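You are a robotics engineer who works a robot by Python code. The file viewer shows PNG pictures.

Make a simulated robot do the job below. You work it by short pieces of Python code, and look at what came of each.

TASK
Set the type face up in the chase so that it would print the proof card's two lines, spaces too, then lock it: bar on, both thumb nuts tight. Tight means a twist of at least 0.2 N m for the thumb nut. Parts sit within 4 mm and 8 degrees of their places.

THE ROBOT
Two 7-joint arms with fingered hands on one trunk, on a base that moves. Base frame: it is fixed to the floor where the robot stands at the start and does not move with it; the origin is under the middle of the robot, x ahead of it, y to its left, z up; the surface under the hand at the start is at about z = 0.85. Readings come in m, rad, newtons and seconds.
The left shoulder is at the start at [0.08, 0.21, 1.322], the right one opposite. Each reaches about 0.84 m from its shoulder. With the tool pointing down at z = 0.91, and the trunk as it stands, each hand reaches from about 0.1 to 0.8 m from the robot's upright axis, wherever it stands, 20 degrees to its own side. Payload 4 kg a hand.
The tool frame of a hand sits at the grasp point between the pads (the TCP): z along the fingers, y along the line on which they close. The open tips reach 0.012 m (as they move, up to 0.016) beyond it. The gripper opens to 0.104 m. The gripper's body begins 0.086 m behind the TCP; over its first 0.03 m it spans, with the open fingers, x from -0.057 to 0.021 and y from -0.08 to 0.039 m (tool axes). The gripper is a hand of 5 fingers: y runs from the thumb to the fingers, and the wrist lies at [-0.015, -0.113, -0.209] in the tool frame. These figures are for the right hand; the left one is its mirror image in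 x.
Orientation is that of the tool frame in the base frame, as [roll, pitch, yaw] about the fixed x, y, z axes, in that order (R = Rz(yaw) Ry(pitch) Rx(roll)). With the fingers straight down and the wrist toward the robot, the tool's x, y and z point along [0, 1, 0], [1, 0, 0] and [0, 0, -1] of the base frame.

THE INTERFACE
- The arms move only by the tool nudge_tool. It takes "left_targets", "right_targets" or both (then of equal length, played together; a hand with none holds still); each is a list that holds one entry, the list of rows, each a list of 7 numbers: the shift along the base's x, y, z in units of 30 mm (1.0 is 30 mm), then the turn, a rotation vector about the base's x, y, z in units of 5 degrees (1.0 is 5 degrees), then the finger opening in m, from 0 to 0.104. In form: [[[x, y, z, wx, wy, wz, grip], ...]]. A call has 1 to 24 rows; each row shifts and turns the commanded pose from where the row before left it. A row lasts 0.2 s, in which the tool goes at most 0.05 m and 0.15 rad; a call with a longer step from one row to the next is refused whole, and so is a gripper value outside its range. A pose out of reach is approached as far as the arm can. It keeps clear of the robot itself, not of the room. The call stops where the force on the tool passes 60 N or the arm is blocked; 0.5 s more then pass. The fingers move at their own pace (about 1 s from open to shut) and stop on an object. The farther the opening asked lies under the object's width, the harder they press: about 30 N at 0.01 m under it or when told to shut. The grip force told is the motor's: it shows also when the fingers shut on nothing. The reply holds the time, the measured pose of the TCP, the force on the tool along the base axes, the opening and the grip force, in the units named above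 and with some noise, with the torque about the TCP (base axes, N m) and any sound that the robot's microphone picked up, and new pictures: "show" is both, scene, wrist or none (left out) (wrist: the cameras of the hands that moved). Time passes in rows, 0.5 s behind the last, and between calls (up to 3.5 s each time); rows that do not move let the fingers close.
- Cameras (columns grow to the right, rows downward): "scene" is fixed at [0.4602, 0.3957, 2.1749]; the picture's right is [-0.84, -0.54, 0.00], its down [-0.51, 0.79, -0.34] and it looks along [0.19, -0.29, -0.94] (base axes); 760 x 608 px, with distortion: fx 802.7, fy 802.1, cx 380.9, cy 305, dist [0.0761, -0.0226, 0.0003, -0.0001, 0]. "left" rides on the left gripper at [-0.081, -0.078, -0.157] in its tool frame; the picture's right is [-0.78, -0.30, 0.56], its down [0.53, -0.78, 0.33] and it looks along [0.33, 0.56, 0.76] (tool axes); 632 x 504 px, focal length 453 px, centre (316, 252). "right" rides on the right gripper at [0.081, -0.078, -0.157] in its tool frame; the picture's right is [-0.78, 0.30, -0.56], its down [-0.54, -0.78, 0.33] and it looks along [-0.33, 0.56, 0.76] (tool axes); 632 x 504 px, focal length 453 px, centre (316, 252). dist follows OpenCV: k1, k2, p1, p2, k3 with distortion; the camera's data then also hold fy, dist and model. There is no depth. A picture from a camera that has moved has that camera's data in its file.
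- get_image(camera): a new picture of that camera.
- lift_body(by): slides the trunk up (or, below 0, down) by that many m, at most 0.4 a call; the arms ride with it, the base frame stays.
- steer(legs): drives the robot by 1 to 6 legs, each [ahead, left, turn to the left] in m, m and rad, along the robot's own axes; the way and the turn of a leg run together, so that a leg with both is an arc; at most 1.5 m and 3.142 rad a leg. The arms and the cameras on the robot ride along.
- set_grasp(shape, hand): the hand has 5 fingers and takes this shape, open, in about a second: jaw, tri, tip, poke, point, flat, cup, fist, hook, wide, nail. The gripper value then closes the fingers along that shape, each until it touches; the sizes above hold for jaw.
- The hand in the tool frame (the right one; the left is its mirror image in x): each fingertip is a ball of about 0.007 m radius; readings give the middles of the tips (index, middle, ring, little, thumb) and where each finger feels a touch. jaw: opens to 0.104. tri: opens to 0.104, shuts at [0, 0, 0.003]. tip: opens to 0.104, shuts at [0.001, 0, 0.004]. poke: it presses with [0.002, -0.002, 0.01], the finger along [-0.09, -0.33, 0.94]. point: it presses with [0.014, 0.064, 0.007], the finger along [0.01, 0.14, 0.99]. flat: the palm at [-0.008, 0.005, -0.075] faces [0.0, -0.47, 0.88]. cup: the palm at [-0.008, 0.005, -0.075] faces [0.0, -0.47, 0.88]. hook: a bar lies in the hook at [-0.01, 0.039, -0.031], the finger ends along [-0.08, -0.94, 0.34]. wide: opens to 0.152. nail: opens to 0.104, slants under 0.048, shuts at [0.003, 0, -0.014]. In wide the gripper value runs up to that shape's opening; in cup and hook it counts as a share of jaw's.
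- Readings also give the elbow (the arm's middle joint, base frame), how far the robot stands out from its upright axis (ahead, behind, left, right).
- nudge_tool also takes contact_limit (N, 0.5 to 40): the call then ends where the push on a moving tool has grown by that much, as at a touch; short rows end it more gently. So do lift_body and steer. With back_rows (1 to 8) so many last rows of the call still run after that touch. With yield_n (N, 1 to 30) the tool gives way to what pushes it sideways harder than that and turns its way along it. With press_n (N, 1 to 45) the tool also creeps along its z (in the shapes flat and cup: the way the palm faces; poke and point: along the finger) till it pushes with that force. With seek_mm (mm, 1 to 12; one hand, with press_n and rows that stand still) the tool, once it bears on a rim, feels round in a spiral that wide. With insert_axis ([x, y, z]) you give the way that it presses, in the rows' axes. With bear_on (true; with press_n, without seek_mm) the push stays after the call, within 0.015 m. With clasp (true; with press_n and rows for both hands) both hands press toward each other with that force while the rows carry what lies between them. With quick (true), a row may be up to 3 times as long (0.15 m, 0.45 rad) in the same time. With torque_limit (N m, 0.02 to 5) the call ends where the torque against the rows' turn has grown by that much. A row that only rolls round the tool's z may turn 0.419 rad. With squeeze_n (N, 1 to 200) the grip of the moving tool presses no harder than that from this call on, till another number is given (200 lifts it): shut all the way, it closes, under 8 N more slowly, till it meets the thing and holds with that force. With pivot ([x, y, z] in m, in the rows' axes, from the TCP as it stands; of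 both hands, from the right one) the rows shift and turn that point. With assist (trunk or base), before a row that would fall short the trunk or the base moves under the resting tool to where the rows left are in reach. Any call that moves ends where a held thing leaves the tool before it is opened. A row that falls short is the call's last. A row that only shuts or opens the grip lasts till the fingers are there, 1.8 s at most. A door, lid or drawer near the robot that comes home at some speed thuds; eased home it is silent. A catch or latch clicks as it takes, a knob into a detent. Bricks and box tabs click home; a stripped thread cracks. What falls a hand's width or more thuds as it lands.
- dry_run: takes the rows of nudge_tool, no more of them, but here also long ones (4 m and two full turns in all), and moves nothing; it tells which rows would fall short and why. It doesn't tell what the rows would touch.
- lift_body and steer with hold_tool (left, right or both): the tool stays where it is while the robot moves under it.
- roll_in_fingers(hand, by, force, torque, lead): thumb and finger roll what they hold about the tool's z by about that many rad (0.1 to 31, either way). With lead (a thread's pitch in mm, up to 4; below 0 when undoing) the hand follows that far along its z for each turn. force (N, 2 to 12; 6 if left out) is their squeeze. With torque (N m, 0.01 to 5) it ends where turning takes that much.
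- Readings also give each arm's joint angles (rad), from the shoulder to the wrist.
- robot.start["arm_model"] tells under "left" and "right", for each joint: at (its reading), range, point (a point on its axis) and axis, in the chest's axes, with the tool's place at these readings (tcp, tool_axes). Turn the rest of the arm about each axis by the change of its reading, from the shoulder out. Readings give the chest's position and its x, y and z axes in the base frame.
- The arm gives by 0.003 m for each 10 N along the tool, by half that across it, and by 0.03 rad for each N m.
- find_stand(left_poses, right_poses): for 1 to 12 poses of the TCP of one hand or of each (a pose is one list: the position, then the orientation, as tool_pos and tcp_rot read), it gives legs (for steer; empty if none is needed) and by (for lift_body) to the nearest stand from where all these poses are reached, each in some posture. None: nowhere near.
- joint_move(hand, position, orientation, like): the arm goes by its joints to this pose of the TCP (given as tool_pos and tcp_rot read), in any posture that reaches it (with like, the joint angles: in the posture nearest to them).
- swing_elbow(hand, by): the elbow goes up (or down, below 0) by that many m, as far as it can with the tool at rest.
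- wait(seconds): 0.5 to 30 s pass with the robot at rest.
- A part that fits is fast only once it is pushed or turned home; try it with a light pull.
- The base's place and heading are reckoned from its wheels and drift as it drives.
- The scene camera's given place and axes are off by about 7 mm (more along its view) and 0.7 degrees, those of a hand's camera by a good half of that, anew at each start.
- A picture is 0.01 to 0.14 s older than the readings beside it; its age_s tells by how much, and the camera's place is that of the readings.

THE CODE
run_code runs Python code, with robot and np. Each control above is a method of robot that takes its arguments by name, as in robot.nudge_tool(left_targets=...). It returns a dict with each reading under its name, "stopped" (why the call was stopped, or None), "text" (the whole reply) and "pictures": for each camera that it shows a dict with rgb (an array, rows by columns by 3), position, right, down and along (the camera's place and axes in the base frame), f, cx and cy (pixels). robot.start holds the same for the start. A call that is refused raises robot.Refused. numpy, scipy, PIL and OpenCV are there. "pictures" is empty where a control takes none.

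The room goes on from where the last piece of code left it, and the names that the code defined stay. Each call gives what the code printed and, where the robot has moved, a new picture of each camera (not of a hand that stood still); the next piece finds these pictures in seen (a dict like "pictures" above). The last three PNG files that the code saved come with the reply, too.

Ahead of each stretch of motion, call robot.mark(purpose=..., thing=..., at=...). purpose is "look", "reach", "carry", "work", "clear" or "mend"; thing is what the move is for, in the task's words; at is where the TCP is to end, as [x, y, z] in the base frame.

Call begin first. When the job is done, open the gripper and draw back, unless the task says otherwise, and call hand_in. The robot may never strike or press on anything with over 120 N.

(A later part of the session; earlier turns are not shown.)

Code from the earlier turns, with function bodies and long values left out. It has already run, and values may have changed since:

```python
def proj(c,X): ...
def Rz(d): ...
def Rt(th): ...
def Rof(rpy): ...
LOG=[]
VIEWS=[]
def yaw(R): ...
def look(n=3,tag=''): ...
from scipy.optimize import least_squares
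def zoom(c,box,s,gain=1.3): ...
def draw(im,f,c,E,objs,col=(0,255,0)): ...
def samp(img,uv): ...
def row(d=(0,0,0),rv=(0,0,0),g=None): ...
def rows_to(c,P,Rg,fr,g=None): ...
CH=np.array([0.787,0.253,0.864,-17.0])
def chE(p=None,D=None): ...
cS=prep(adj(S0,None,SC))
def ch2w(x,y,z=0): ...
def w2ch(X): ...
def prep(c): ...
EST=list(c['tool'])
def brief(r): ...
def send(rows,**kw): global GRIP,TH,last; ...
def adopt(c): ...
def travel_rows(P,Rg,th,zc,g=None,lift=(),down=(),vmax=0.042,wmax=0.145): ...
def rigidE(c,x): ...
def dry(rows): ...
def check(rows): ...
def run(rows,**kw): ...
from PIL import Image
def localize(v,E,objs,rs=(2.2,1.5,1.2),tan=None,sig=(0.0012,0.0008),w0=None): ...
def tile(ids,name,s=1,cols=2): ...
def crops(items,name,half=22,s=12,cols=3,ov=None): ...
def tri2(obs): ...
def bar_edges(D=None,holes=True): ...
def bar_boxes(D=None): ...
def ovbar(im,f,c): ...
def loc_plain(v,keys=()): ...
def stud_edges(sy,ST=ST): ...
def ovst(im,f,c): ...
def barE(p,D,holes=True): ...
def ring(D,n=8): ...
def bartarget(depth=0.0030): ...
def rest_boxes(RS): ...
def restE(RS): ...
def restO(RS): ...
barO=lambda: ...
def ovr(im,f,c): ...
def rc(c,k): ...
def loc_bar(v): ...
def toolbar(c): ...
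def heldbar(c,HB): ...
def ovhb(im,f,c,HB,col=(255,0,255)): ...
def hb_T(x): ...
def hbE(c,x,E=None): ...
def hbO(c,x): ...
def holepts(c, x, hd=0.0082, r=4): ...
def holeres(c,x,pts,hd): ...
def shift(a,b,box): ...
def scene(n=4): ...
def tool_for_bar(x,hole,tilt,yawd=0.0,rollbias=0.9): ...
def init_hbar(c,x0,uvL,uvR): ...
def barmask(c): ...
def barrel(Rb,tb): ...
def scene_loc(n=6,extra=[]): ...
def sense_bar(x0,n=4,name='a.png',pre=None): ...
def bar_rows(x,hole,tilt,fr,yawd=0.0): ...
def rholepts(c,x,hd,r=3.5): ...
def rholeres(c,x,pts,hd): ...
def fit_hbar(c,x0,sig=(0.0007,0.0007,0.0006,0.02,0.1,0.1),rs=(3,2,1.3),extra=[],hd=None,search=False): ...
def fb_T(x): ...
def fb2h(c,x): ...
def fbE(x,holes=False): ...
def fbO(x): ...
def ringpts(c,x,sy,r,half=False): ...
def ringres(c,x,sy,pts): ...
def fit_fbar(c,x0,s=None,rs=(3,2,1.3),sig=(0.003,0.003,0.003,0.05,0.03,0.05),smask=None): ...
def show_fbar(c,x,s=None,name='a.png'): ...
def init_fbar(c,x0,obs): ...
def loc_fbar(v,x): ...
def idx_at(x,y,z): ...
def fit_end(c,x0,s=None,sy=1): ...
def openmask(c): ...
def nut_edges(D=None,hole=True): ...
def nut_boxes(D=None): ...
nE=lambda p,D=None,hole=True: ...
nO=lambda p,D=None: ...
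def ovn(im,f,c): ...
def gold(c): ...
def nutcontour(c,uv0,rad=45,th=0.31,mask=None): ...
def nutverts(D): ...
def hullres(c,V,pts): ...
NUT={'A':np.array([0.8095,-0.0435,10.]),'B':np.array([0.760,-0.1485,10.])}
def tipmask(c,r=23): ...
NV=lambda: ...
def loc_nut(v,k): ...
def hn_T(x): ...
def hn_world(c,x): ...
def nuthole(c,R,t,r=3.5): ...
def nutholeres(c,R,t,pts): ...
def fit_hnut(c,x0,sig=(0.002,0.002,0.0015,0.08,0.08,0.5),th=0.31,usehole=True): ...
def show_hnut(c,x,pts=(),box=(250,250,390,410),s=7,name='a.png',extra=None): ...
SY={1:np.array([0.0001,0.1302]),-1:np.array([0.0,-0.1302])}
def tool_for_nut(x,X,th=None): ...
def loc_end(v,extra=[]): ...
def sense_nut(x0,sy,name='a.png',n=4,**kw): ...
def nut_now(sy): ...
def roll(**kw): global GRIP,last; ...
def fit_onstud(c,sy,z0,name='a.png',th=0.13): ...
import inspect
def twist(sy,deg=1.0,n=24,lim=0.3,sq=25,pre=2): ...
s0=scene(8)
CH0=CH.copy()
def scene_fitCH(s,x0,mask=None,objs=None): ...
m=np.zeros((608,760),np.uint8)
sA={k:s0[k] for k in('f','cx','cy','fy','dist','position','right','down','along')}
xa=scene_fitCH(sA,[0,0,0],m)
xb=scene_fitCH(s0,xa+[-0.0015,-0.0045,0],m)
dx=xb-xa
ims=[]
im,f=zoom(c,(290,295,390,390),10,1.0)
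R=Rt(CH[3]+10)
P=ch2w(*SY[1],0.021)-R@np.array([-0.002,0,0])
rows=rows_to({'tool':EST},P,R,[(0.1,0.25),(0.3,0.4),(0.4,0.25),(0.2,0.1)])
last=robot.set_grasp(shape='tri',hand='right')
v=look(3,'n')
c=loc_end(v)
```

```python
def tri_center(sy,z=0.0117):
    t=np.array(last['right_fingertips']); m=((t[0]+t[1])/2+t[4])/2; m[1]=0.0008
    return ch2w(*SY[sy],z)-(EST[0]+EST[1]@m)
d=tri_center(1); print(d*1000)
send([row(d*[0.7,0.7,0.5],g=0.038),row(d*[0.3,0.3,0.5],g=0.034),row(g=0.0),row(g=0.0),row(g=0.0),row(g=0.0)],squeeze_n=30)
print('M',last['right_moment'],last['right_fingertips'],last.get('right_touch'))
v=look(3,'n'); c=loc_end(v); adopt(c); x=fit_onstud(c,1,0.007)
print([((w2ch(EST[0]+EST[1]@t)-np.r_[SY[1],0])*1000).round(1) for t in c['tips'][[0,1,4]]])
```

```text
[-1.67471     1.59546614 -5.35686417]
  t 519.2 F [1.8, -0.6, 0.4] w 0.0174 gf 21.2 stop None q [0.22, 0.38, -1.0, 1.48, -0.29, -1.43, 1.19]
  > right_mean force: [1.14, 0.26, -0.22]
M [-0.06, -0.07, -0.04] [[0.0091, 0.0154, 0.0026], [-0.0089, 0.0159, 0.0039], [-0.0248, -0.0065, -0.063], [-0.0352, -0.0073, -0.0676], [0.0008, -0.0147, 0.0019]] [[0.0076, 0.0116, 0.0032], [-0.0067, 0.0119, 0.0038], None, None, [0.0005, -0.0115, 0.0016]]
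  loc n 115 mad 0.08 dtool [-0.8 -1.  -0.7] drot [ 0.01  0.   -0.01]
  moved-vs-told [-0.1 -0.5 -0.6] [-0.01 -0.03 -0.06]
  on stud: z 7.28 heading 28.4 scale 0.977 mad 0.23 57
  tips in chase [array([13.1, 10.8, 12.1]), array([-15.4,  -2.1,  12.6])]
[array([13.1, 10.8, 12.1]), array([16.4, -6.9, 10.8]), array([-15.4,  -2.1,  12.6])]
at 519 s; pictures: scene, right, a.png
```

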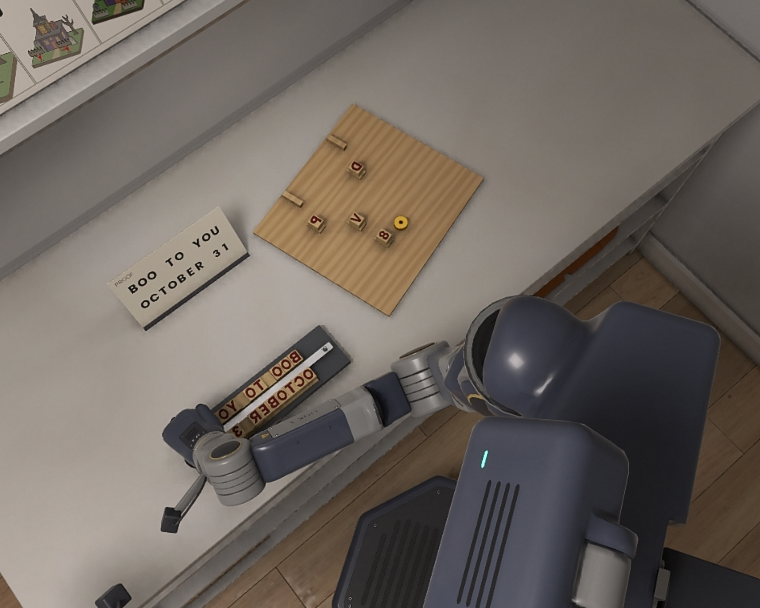

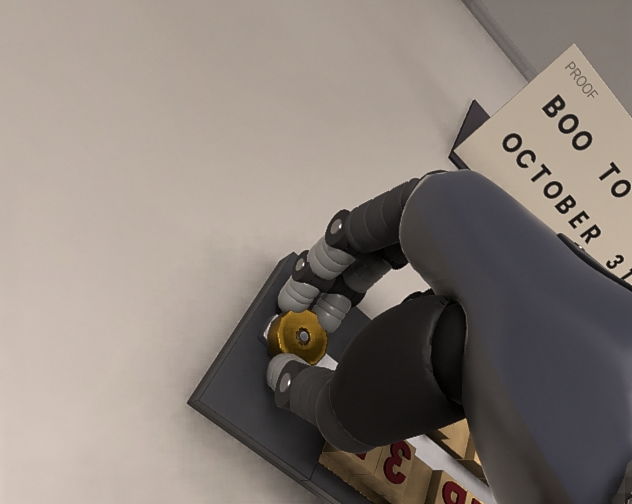

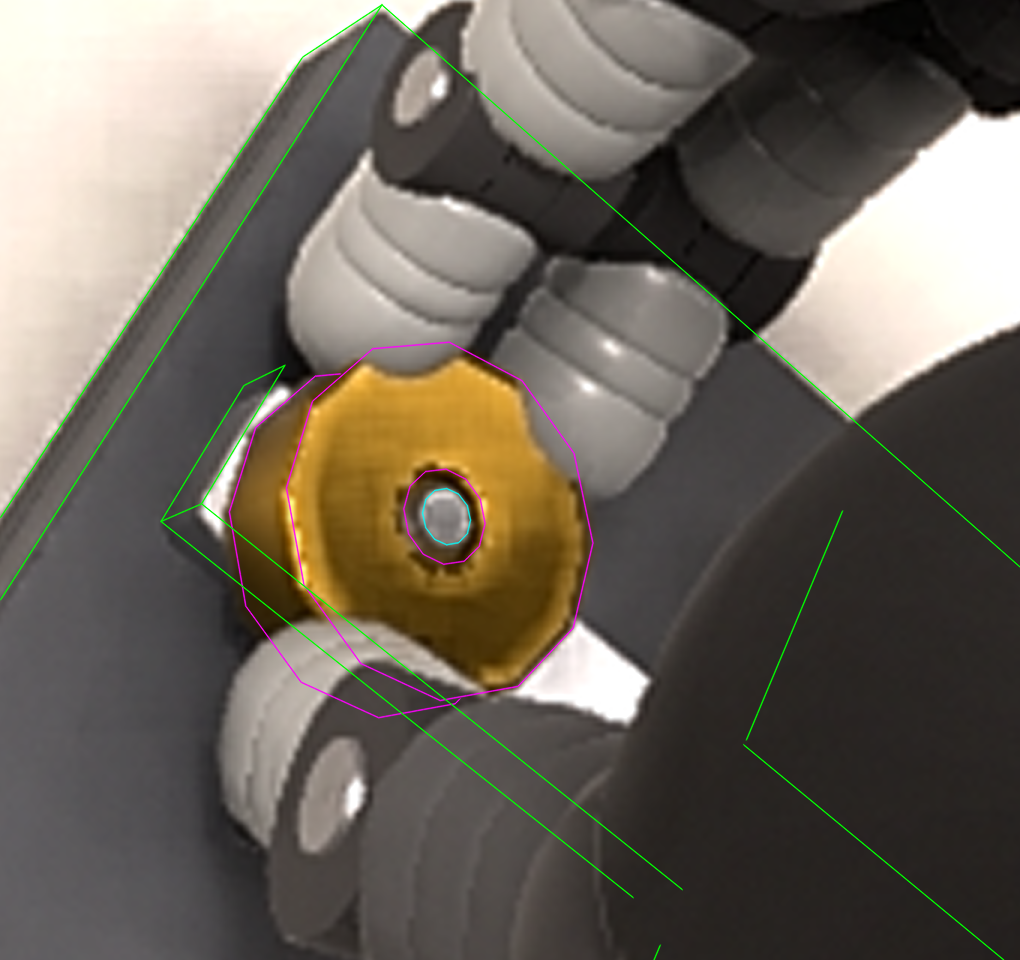

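```python
twist(1,deg=0.8,n=22,lim=0.32,sq=30,pre=1)
v=look(4,'n'); c=loc_end(v); adopt(c); x=fit_onstud(c,1,0.007)
print([((w2ch(EST[0]+EST[1]@t)-np.r_[SY[1],0])*1000).round(1) for t in c['tips'][[0,1,4]]])
```

```text
t 524.9 F [-2.3, -4.7, 0.5] w 0.0152 gf 29.5 stop None q [0.05, 0.45, -0.92, 1.38, -0.3, -1.61, 1.49]
  turned -16.6 M [0.0, 0.03, 0.04] tips [0.0059, 0.0177, 0.0039] [0.0028, -0.015, 0.0018] [[0.0063, 0.014, 0.0037], [-0.004, 0.0106, 0.0041], None, None, [0.0032, -0.0094, 0.0023]]
  loc n 92 mad 0.09 dtool [0.  0.1 0.3] drot [ 0.   -0.    0.02]
  moved-vs-told [-1.5 -3.6 -0. ] [-0.15  0.19  0.05]
  on stud: z 7.36 heading 1.5 scale 0.976 mad 0.32 56
  tips in chase [array([17.2, -1.1, 10.7]), array([-15.6,   0.4,  12.6])]
[array([17.2, -1.1, 10.7]), array([ 10.3, -13.6,  11.2]), array([-15.6,   0.4,  12.6])]
at 525 s; pictures: scene, right, a.png
```

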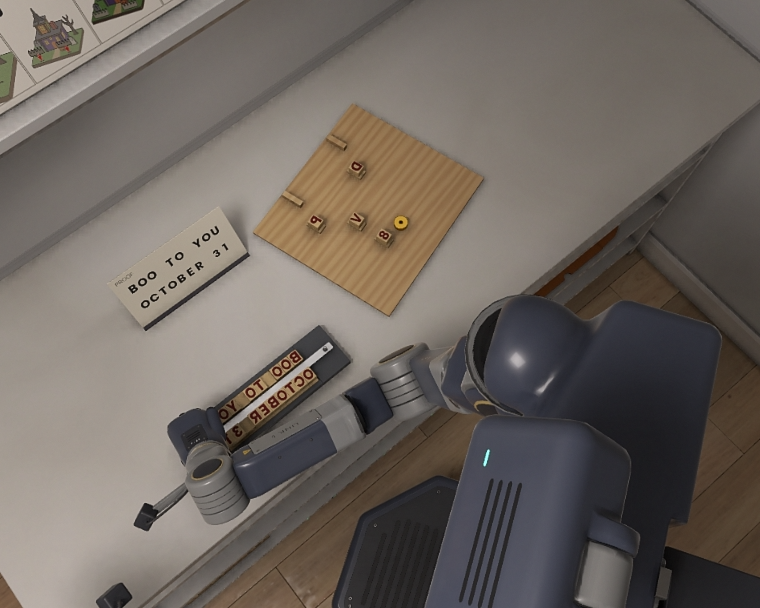

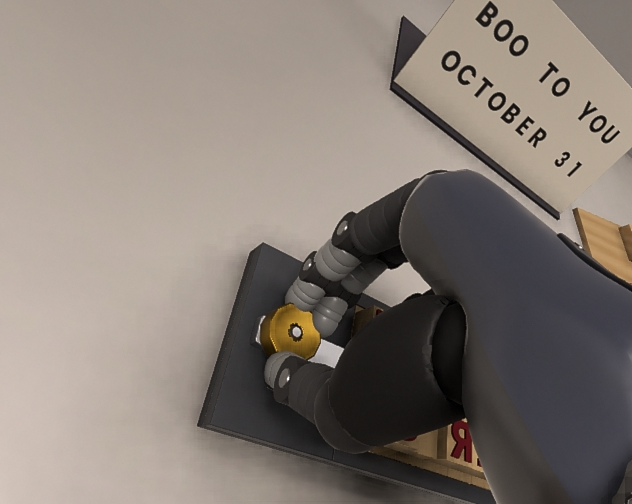

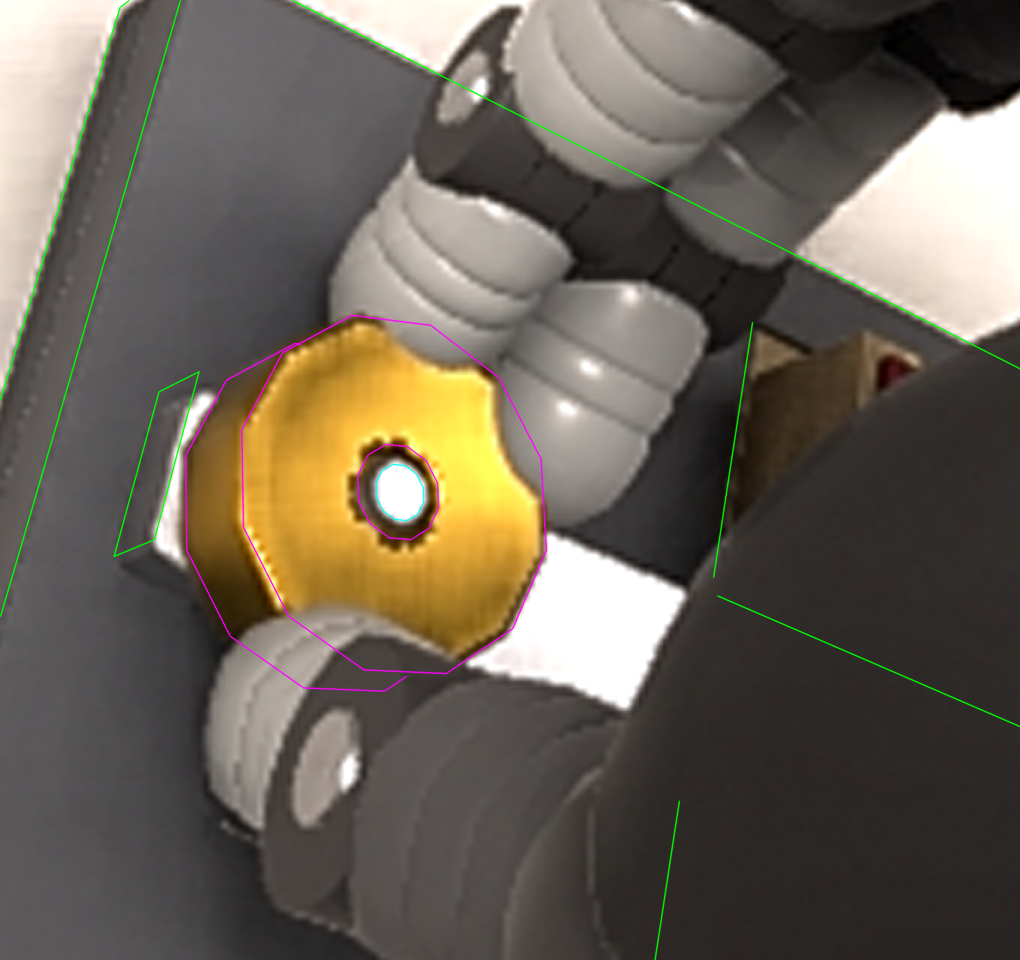

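```python
print(last['right_fingertips'], [l for e in LOG[-8:] for l in e[2].split('\n') if 'sound' in l.lower() or 'crack' in l.lower()])
robot.mark(purpose='work',thing='thumb nut',at=[float(a) for a in ch2w(*SY[1],0.015)])
send([row(g=0.042),row((0,0,0.002),(0,0,np.radians(3)),g=0.05),row((0,0,0.002),(0,0,np.radians(3.6)),g=0.05)])
last=robot.set_grasp(shape='tip',hand='right'); GRIP=0.104; brief(last)
send([row(g=0.036)])
print(last['right_fingertips'])
v=look(3,'n'); c=loc_end(v); adopt(c); x=fit_onstud(c,1,0.007)
```

```text
[[0.0059, 0.0177, 0.0039], [-0.0075, 0.0126, 0.0034], [-0.025, -0.0039, -0.065], [-0.0377, -0.0065, -0.0709], [0.0028, -0.015, 0.0018]] []
  t 527.7 F [-0.7, 0.0, 0.4] w 0.0501 gf 0.0 stop None q [0.11, 0.43, -0.94, 1.43, -0.3, -1.56, 1.37]
  t 528.6 F [-1.0, 0.3, 0.1] w 0.0947 gf 0.0 stop None q [0.11, 0.43, -0.94, 1.43, -0.3, -1.56, 1.37]
  t 530.6 F [0.6, -0.6, -0.2] w 0.0342 gf 0.1 stop None q [0.11, 0.43, -0.94, 1.43, -0.3, -1.56, 1.37]
  > right_mean force: [0.1, -0.04, 0.14]
[[0.0003, 0.0251, 0.0042], [-0.0086, -0.0034, -0.0479], [-0.0249, -0.0073, -0.0562], [-0.0371, -0.0076, -0.0623], [0.0003, -0.0253, 0.0034]]
  loc n 100 mad 0.1 dtool [ 0.5 -0.6 -0.2] drot [ 0.   -0.01  0.  ]
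  moved-vs-told [0.9 3.7 1.5] [ 0.08 -0.12 -0.14]
  on stud: z 7.47 heading 29.0 scale 0.983 mad 0.21 96
  tips in chase [array([23.7, -1. , 16. ]), array([-26.7,   0.2,  16.4])]
at 531 s; pictures: scene, right, a.png
```

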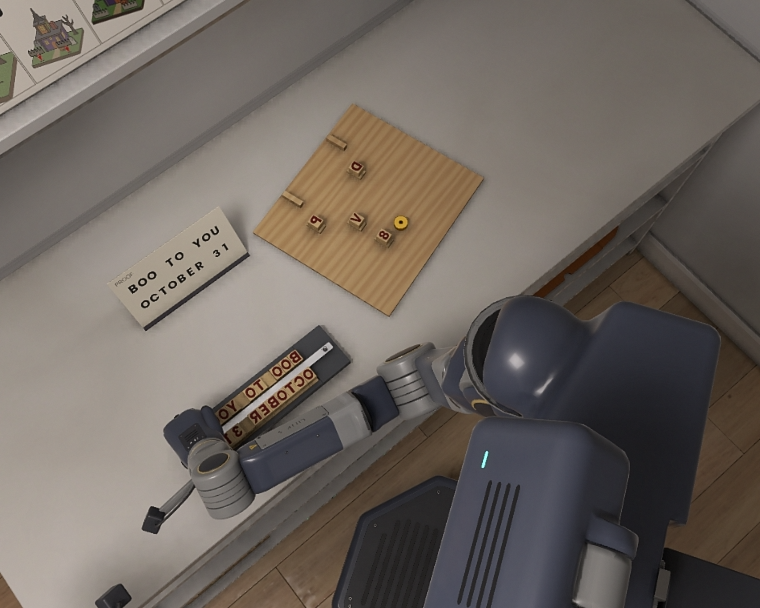

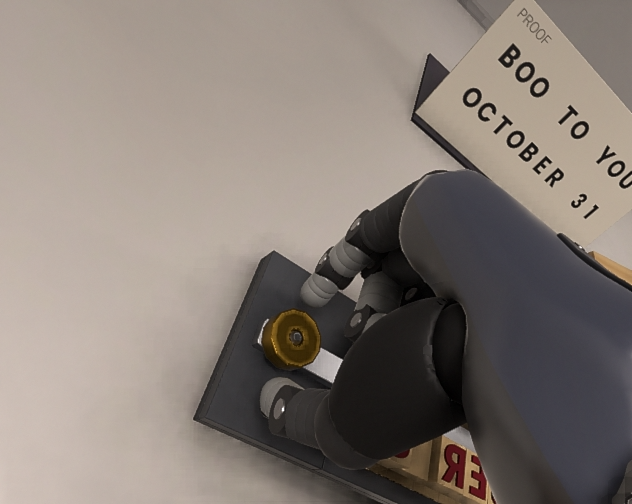

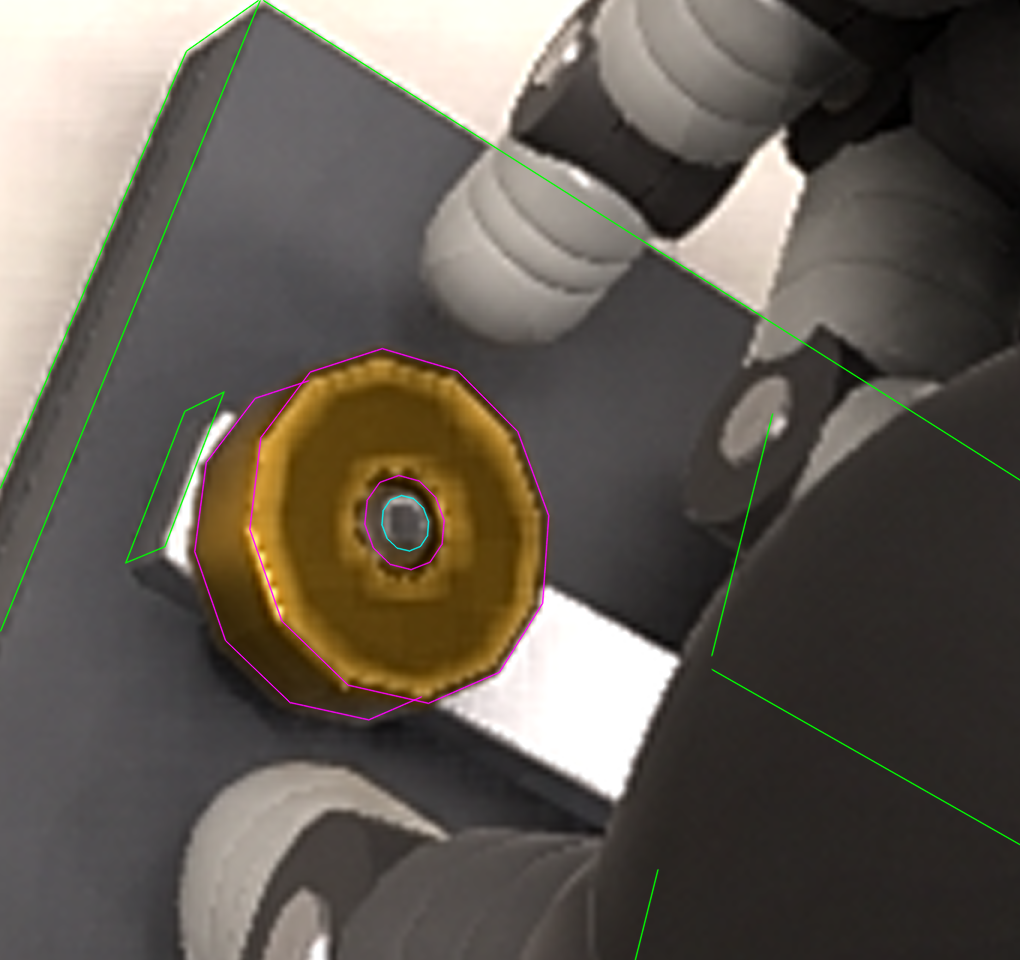

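```python
def tip_center(sy,z=0.0115):
    t=np.array(last['right_fingertips']); m=(t[0]+t[4])/2; m[0]=0.0006; m[1]=0
    return ch2w(*SY[sy],z)-(EST[0]+EST[1]@m)
d=tip_center(1); print(d*1000)
send([row(d*[0.7,0.7,0.5],g=0.032),row(d*[0.3,0.3,0.5],g=0.030)])
roll(by=7.0,force=7,lead=1.25,torque=0.1)
v=look(4,'n'); c=loc_end(v); adopt(c); x=fit_onstud(c,1,0.007)
```

```text
[ 1.35231947 -0.31324081 -4.72290778]
  t 531.5 F [-0.7, -0.7, 0.4] w 0.0302 gf 0.1 stop None q [0.1, 0.42, -0.94, 1.41, -0.3, -1.54, 1.38]
  t 554.9 F [0.0, -0.1, 0.6] w 0.0306 gf 0.0 stop the twist at the wrist rose to the torque asked for q [-0.15, 0.56, -0.76, 1.17, -0.26, -1.78, 1.84]
  > right_mean force: [-0.1, -0.36, -0.15]
  > fingers rolled: 1.239
  > strokes: 4
  > stopped: the twist at the wrist rose to the torque asked for
  took 23.4 tips [-0.0002, 0.0212, 0.004] [-0.0008, -0.0216, 0.0025] None M [-0.01, 0.0, -0.01] yaw -46.8
  loc n 64 mad 0.12 dtool [-0.1 -0.1  0.4] drot [-0.01  0.   -0.  ]
  moved-vs-told [ 0.7  0.5 -0.7] [0.13 0.03 0.03]
  on stud: z 7.5 heading 25.9 scale 0.979 mad 0.35 70
  tips in chase [array([ 20.9, -10.7,   8.3]), array([-16.6,  10. ,   9.4])]
at 555 s; pictures: scene, right, a.png
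```

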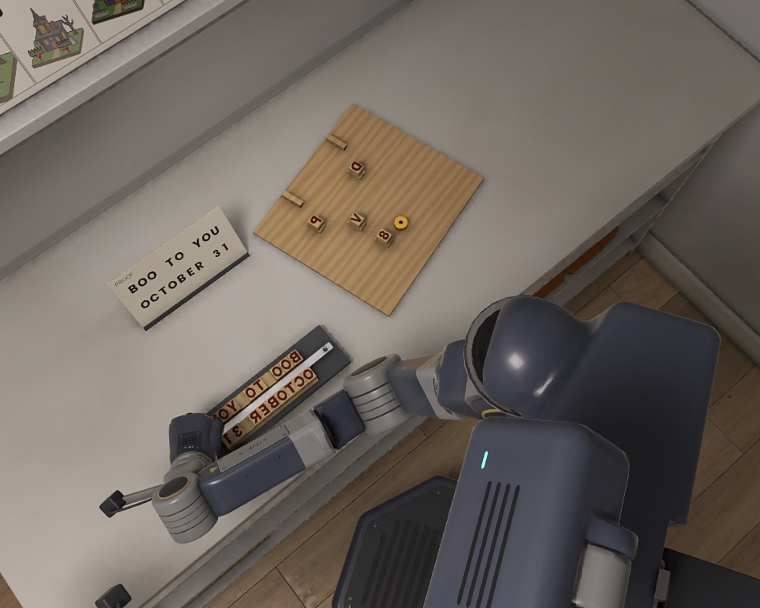

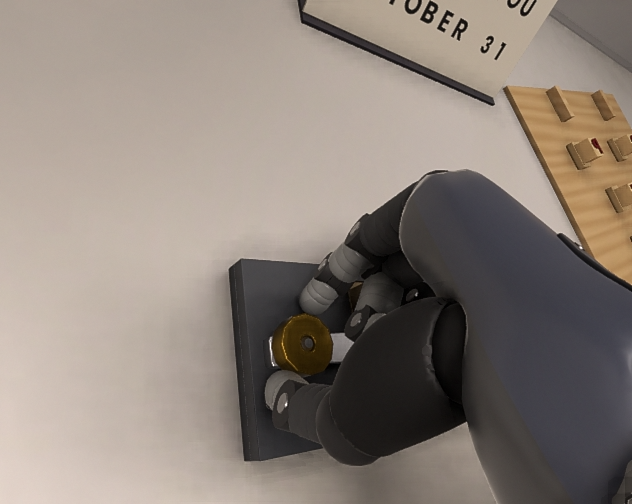

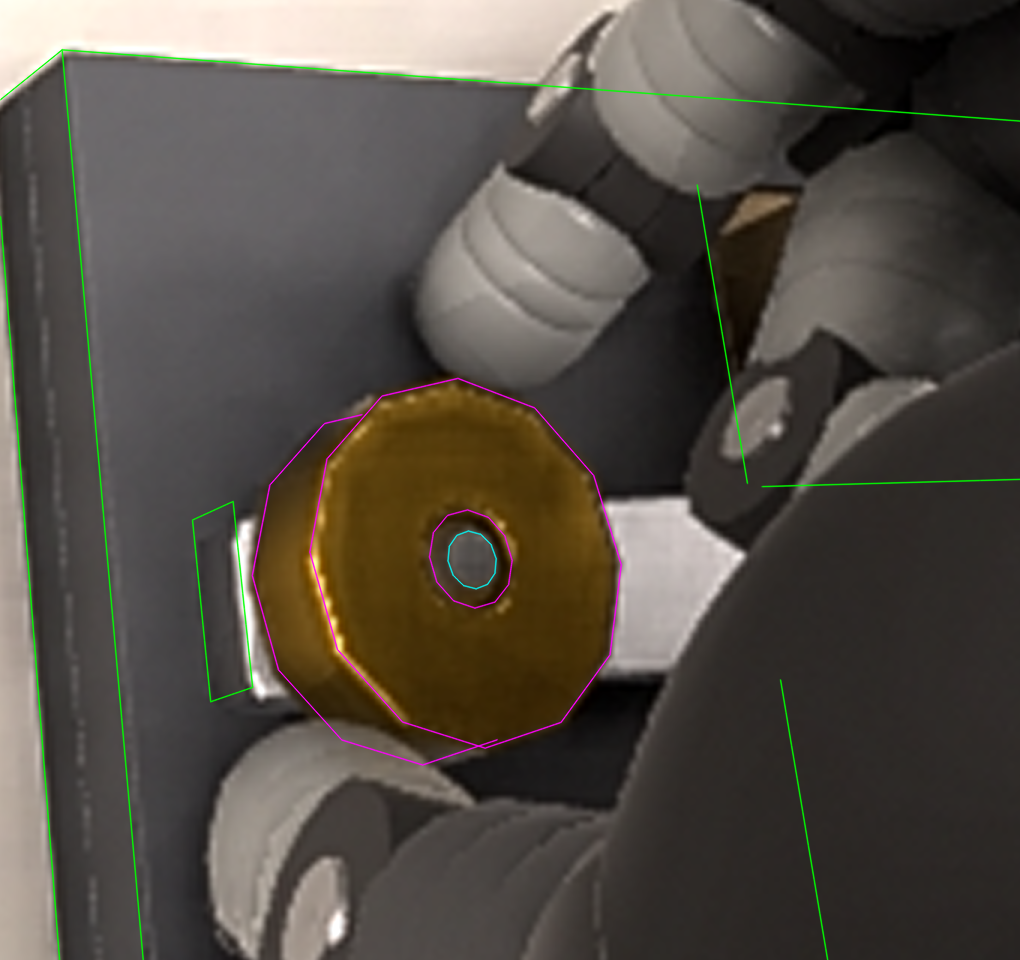

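```python
CH1=CH.copy()
def heading(c,sy,ztop=0.0150,name=None):
    m=tipmask(c,24); g=gold(c).astype(np.float32); out=[]
    C=ch2w(*SY[sy],ztop); vd=C-c['position']; va=np.degrees(np.arctan2(vd[1],vd[0]))-CH[3]
    for a in np.arange(-80,80.1,1.5)+va:
        e=Rz(CH[3]+a)@[1,0,0]; r=np.arange(0.0105,0.0150,0.00005); uv=proj(c,C+r[:,None]*e); p=samp(g,uv[None])[0]
        if samp(m,uv[None])[0].max()>0: continue
        hi=np.median(p[:12]); lo=np.median(p[-12:])
        if hi-lo<0.3: continue
        mid=(hi+lo)/2; j=np.nonzero((p[:-1]>=mid)&(p[1:]<mid))[0]
        if len(j)==1: j=j[0]; out.append((a,(r[j]+0.00005*(p[j]-mid)/(p[j]-p[j+1]))*1000))
    o=np.array(out); a=np.radians(o[:,0])
    def f(x): return x[0]/np.cos(((a-x[1])%(np.pi/6))-np.pi/12)+x[2]*np.cos(a)+x[3]*np.sin(a)-o[:,1]
    s=min((least_squares(f,[12.4,h,0,0],loss='soft_l1',f_scale=0.08) for h in np.radians([0,7,15,22])),key=lambda s:s.cost)
    return (np.degrees(s.x[1])+15)%30-15,len(o),np.median(np.abs(s.fun)),s.x
for w in [w for w in VIEWS if w['tag']=='n']:
    CH[:]=CH0 if w['i']<160 else CH1
    if w['i']==160: continue
    import io,contextlib
    with contextlib.redirect_stdout(io.StringIO()): cc=loc_end(w)
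    try:
        h=heading(cc,1,0.0174 if w['i']==155 else 0.015); print(w['i'],'hand',round(yaw(cc['tool'][1])-CH[3],1),'heading',round(h[0],1),h[1],round(h[2],3),h[3][[0,2,3]].round(2))
    except Exception as e: print(w['i'],e)
CH[:]=CH1
```

```text
155 hand -0.1 heading 3.5 81 0.043 [12.28  0.17 -0.09]
156 hand -0.3 heading 0.2 73 0.052 [12.39  0.19 -0.01]
157 hand -0.3 heading 0.1 73 0.054 [12.38  0.18 -0.02]
158 hand 14.6 heading 1.5 68 0.045 [12.7   0.    0.15]
159 hand 14.7 heading 0.7 70 0.031 [12.67 -0.36  0.2 ]
161 hand -6.8 heading -4.7 50 0.079 [12.11  0.35  0.27]
162 hand 8.9 heading -1.6 106 0.032 [12.32  0.06 -0.01]
163 hand 8.9 heading 0.6 67 0.074 [12.02  0.3  -0.3 ]
164 hand -7.9 heading -0.8 43 0.068 [11.96  0.05 -0.41]
165 hand -1.4 heading -1.2 89 0.067 [12.21  0.38 -0.21]
166 hand -29.7 heading -1.6 77 0.08 [13.22  0.1   0.92]
at 555 s; pictures: none, as the robot has not moved
```

```python
R=Rt(CH[3]+16); P=ch2w(*SY[1],0.0118)-R@np.array([0.0006,0,0.0035])
robot.mark(purpose='work',thing='thumb nut',at=[float(a) for a in P])
rows=rows_to({'tool':EST},P,R,[(0.05,0.5),(0.14,0.4),(0.18,0.1),(0.18,0),(0.18,0),(0.17,0),(0.10,0)],g=0.035)
# shift to the centre first, then only turn
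d=P-EST[0]
for i,r in enumerate(rows): r[0],r[1]=(d[:2]/0.03*(0.6,0.4,0,0,0,0,0)[i])
check(rows); send(rows)
v=look(4,'n'); c=loc_end(v); adopt(c); x=fit_onstud(c,1,0.007); print(heading(c,1)[:3]); print(tip_center(1)*1000,last['right_moment'])
```

```text
t 556.8 F [0.4, -0.6, 0.3] w 0.0365 gf 0.1 stop None q [0.25, 0.34, -0.96, 1.5, -0.27, -1.34, 1.02]
  loc n 120 mad 0.08 dtool [ 0.4  1.  -0.2] drot [ 0.01 -0.01  0.  ]
  moved-vs-told [ 0.2  1.3 -0.9] [-0.29 -0.07  0.17]
  on stud: z 7.17 heading 26.9 scale 0.979 mad 0.21 94
  tips in chase [array([23.1,  7.5, 10.4]), array([-24.3,  -6.6,  11.5])]
(np.float64(-2.8602994418436083), 77, np.float64(0.05227545662557631))
[-0.20663149 -1.24654634  0.53223844] [0.01, 0.04, 0.04]
at 557 s; pictures: scene, right, a.png
```

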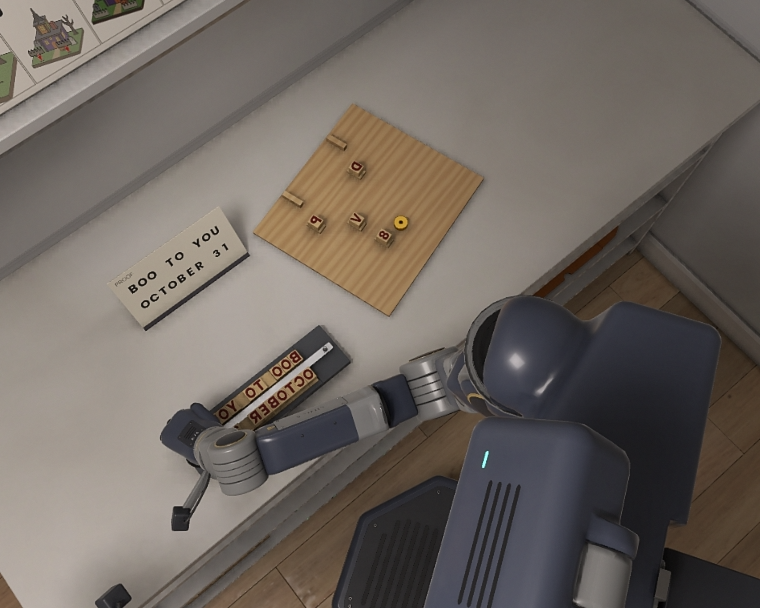

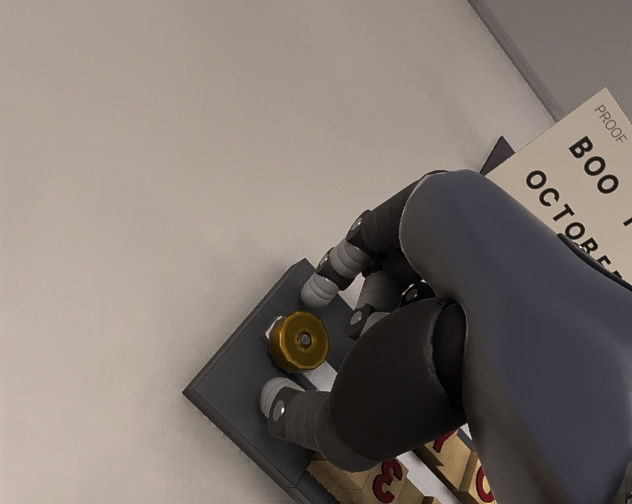

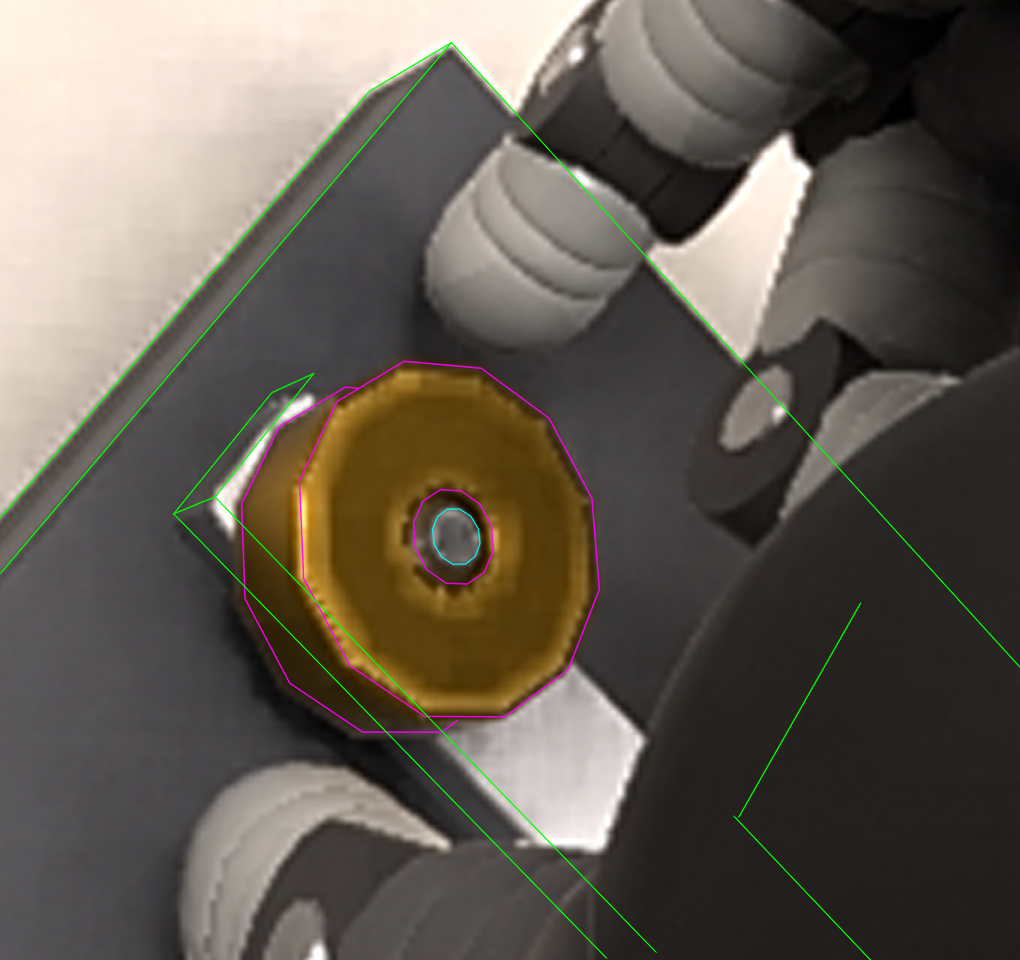

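```python
def brisk(sy,deg=4.0,n=9,lim=0.32,sq=30,z=0.0117,k=0.85):
    d=tip_center(sy,z)*k
    send([row(d,g=0.027),row(g=0.0),row(g=0.0)],squeeze_n=sq); print('  M0',last['right_moment'],last['right_fingertips'][0],last['right_fingertips'][4])
    y0=yaw(Rof(last['right_tcp_rot']))
    send([row(rv=(0,0,-np.radians(deg)),g=0.0) for _ in range(n)],torque_limit=lim)
    print('  turned',round(yaw(Rof(last['right_tcp_rot']))-y0,1),'M',last['right_moment'],'tips',last['right_fingertips'][0],last['right_fingertips'][4],last.get('right_touch'))
    global PICT; PICT=look(1,'tw')
    send([row(g=0.036)])
brisk(1)
v=look(4,'n'); c=loc_end(v); adopt(c); x=fit_onstud(c,1,0.007); print(heading(c,1)[:3])
cc=loc_end(PICT); fit_onstud(cc,1,0.007,name='b.png')
```

```text
t 558.3 F [1.4, 0.8, -0.2] w 0.0222 gf 29.8 stop None q [0.26, 0.33, -0.96, 1.51, -0.27, -1.34, 1.02]
  > right_mean force: [0.71, 0.44, -0.15]
  M0 [0.02, 0.01, 0.09] [0.0017, 0.017, 0.0032] [-0.001, -0.0166, 0.0019]
  t 560.6 F [-1.2, -13.3, 4.4] w 0.0112 gf 0.0 stop None q [-0.08, 0.51, -0.79, 1.27, -0.3, -1.74, 1.66]
  (estimate reset) [ 1.2 -8.7  3.9]
  turned -36.8 M [-0.06, 0.0, -0.09] tips [0.0024, 0.0046, 0.0001] [-0.003, 0.005, -0.0048] None
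  t 563.4 F [0.1, 2.3, 1.0] w 0.0392 gf 0.1 stop None q [-0.08, 0.51, -0.79, 1.28, -0.3, -1.75, 1.66]
  > right_mean force: [0.87, -1.38, 1.22]
  loc n 82 mad 0.07 dtool [-1.6 -4.4  0.3] drot [-0.02  0.   -0.01]
  moved-vs-told [ 0.1 -3.8  2.6] [-0.12 -0.08 -0.7 ]
  on stud: z 6.05 heading 26.5 scale 0.992 mad 0.36 83
  tips in chase [array([ 28. , -21.4,  18.3]), array([-20.1,  -2.4,  18.3])]
(np.float64(-2.4855143433660167), 98, np.float64(0.10682538670192798))
  loc n 70 mad 0.12 dtool [-1.  -4.  -0.8] drot [-0.02  0.01  0.  ]
  on stud: z 7.46 heading 26.8 scale 0.981 mad 0.28 75
  tips in chase [array([  8.8, -12. ,  17.7]), array([  7.2, -17.2,  22.7])]
at 563 s; pictures: scene, right, a.png, b.png
```

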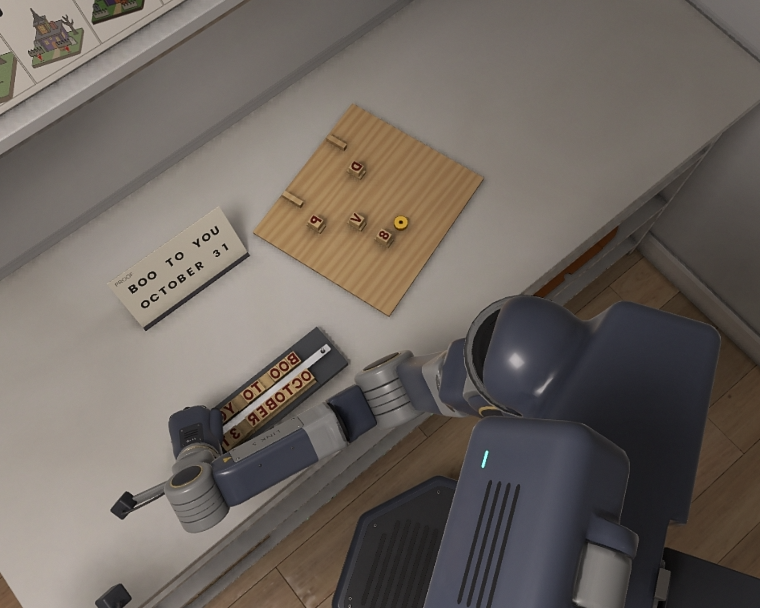

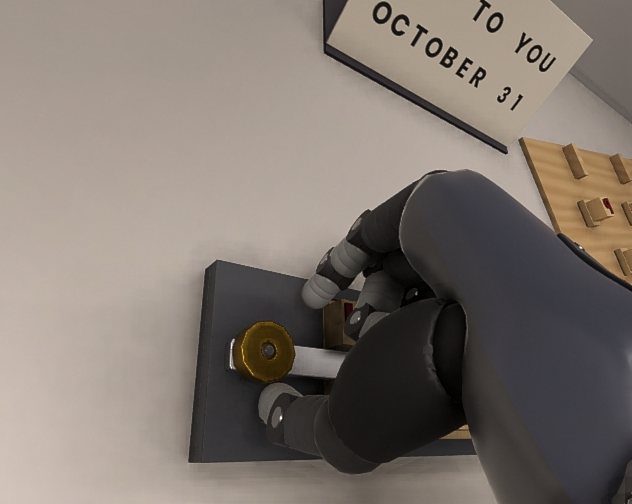

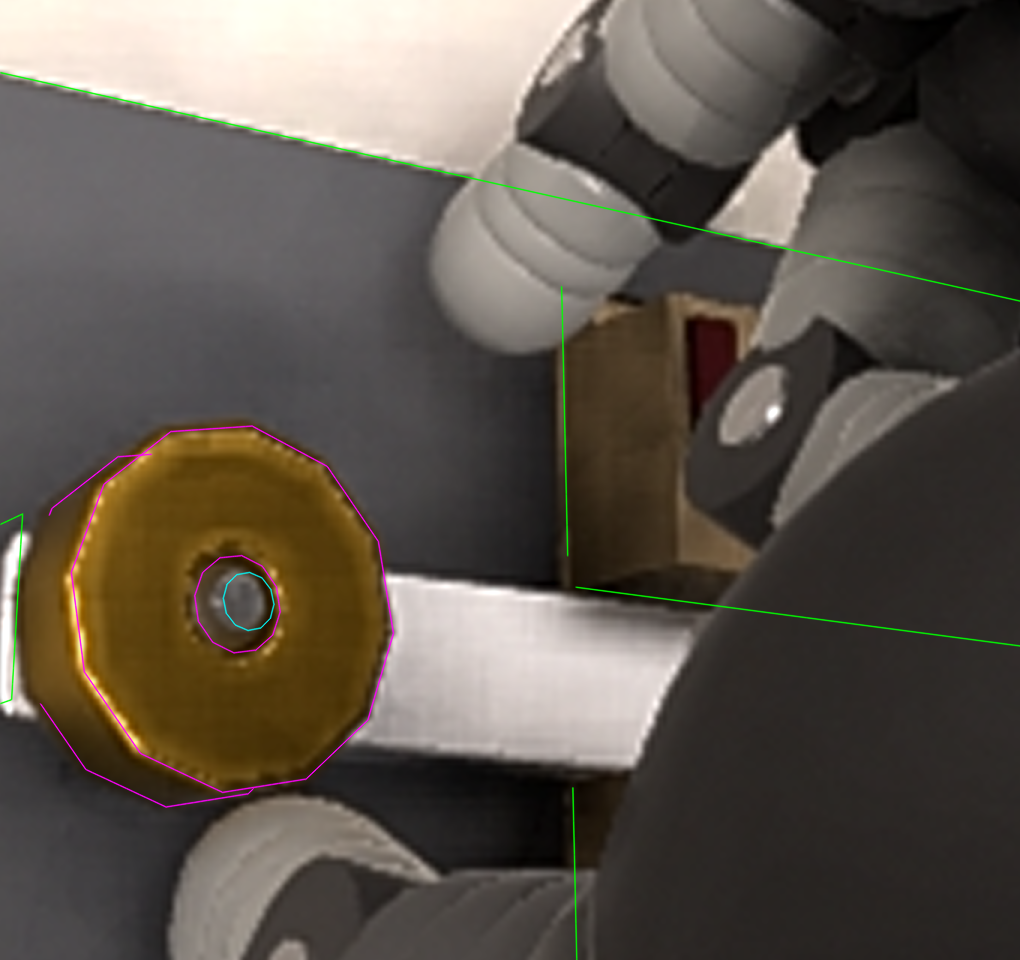

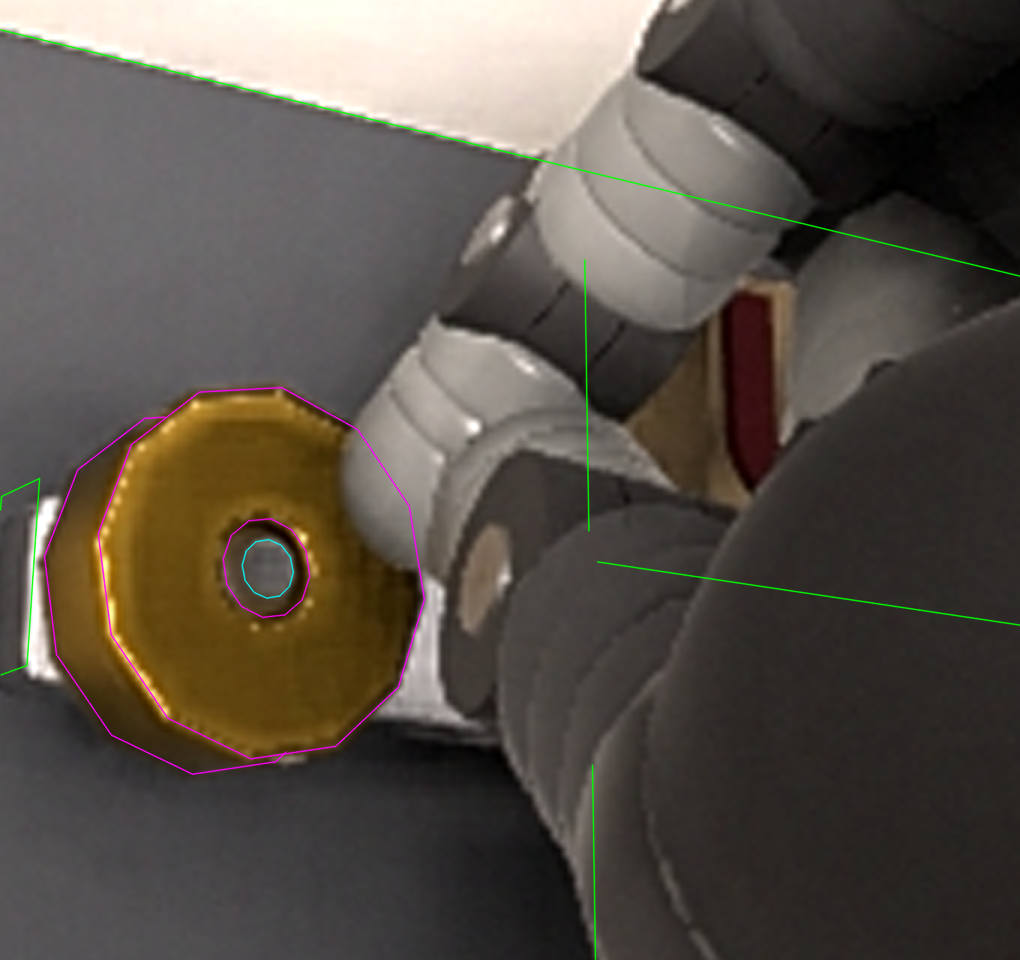

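```python
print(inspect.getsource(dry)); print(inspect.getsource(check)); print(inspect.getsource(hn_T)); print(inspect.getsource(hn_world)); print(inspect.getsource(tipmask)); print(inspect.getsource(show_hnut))
s1=scene(8); xb2=scene_fitCH(s1,xa+[-0.001,-0.001,0],m); dx2=xb2-xa; print(dx2*[1000,1000,1])
CH[:]=CH0+[dx2[0],dx2[1],0,dx2[2]]
c=loc_end(v); adopt(c); x=fit_onstud(c,1,0.007)
th=NUT['B'][2]-45; R=Rt(th); P=np.r_[NUT['B'][:2],0.883]-R@[0.0006,0,0]
rows=travel_rows(P,R,th,0.93,0.036,lift=(0.006,0.012),down=(0.008,)); print(len(rows)); print(dry(rows))
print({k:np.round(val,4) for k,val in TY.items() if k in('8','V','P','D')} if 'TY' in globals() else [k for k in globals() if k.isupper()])
```

```text
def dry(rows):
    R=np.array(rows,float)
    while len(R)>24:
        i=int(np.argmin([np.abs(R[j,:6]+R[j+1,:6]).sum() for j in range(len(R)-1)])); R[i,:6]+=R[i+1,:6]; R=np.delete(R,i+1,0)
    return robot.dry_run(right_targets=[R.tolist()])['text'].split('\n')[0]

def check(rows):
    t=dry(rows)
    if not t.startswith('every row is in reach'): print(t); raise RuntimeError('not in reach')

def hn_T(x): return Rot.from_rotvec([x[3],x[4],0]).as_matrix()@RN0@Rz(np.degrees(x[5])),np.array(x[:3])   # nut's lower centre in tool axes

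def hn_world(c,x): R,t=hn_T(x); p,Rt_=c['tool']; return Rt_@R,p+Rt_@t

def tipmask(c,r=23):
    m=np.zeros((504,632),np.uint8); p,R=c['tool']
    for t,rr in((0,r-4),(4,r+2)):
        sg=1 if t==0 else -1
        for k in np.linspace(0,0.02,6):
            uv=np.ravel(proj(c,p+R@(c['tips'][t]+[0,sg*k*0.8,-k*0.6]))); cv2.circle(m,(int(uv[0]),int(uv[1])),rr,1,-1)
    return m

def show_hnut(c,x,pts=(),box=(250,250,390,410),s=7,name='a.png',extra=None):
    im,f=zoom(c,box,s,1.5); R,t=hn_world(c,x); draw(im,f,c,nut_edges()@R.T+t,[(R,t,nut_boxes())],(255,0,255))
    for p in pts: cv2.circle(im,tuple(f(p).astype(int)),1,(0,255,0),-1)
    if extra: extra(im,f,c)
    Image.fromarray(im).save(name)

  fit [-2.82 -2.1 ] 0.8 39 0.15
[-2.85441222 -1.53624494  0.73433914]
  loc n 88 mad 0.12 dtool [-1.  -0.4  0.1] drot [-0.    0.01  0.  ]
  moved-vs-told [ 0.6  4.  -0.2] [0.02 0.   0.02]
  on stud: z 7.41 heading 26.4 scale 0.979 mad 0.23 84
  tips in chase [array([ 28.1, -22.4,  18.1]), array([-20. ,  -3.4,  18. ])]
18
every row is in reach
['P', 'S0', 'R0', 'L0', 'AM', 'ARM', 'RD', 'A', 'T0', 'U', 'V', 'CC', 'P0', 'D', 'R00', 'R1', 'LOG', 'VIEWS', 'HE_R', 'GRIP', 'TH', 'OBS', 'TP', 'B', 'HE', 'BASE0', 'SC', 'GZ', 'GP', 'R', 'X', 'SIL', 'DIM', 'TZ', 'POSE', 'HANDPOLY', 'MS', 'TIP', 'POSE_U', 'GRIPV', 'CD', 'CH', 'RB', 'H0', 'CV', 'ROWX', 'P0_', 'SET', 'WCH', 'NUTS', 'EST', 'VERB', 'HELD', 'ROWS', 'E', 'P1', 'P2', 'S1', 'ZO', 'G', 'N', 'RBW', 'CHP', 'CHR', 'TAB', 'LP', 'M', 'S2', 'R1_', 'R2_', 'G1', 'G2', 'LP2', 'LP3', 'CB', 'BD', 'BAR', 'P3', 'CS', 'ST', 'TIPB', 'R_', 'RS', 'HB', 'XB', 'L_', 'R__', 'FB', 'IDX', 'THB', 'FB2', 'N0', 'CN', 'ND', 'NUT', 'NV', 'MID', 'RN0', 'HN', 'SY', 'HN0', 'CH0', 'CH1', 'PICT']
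at 563 s; pictures: scene, a.png
```

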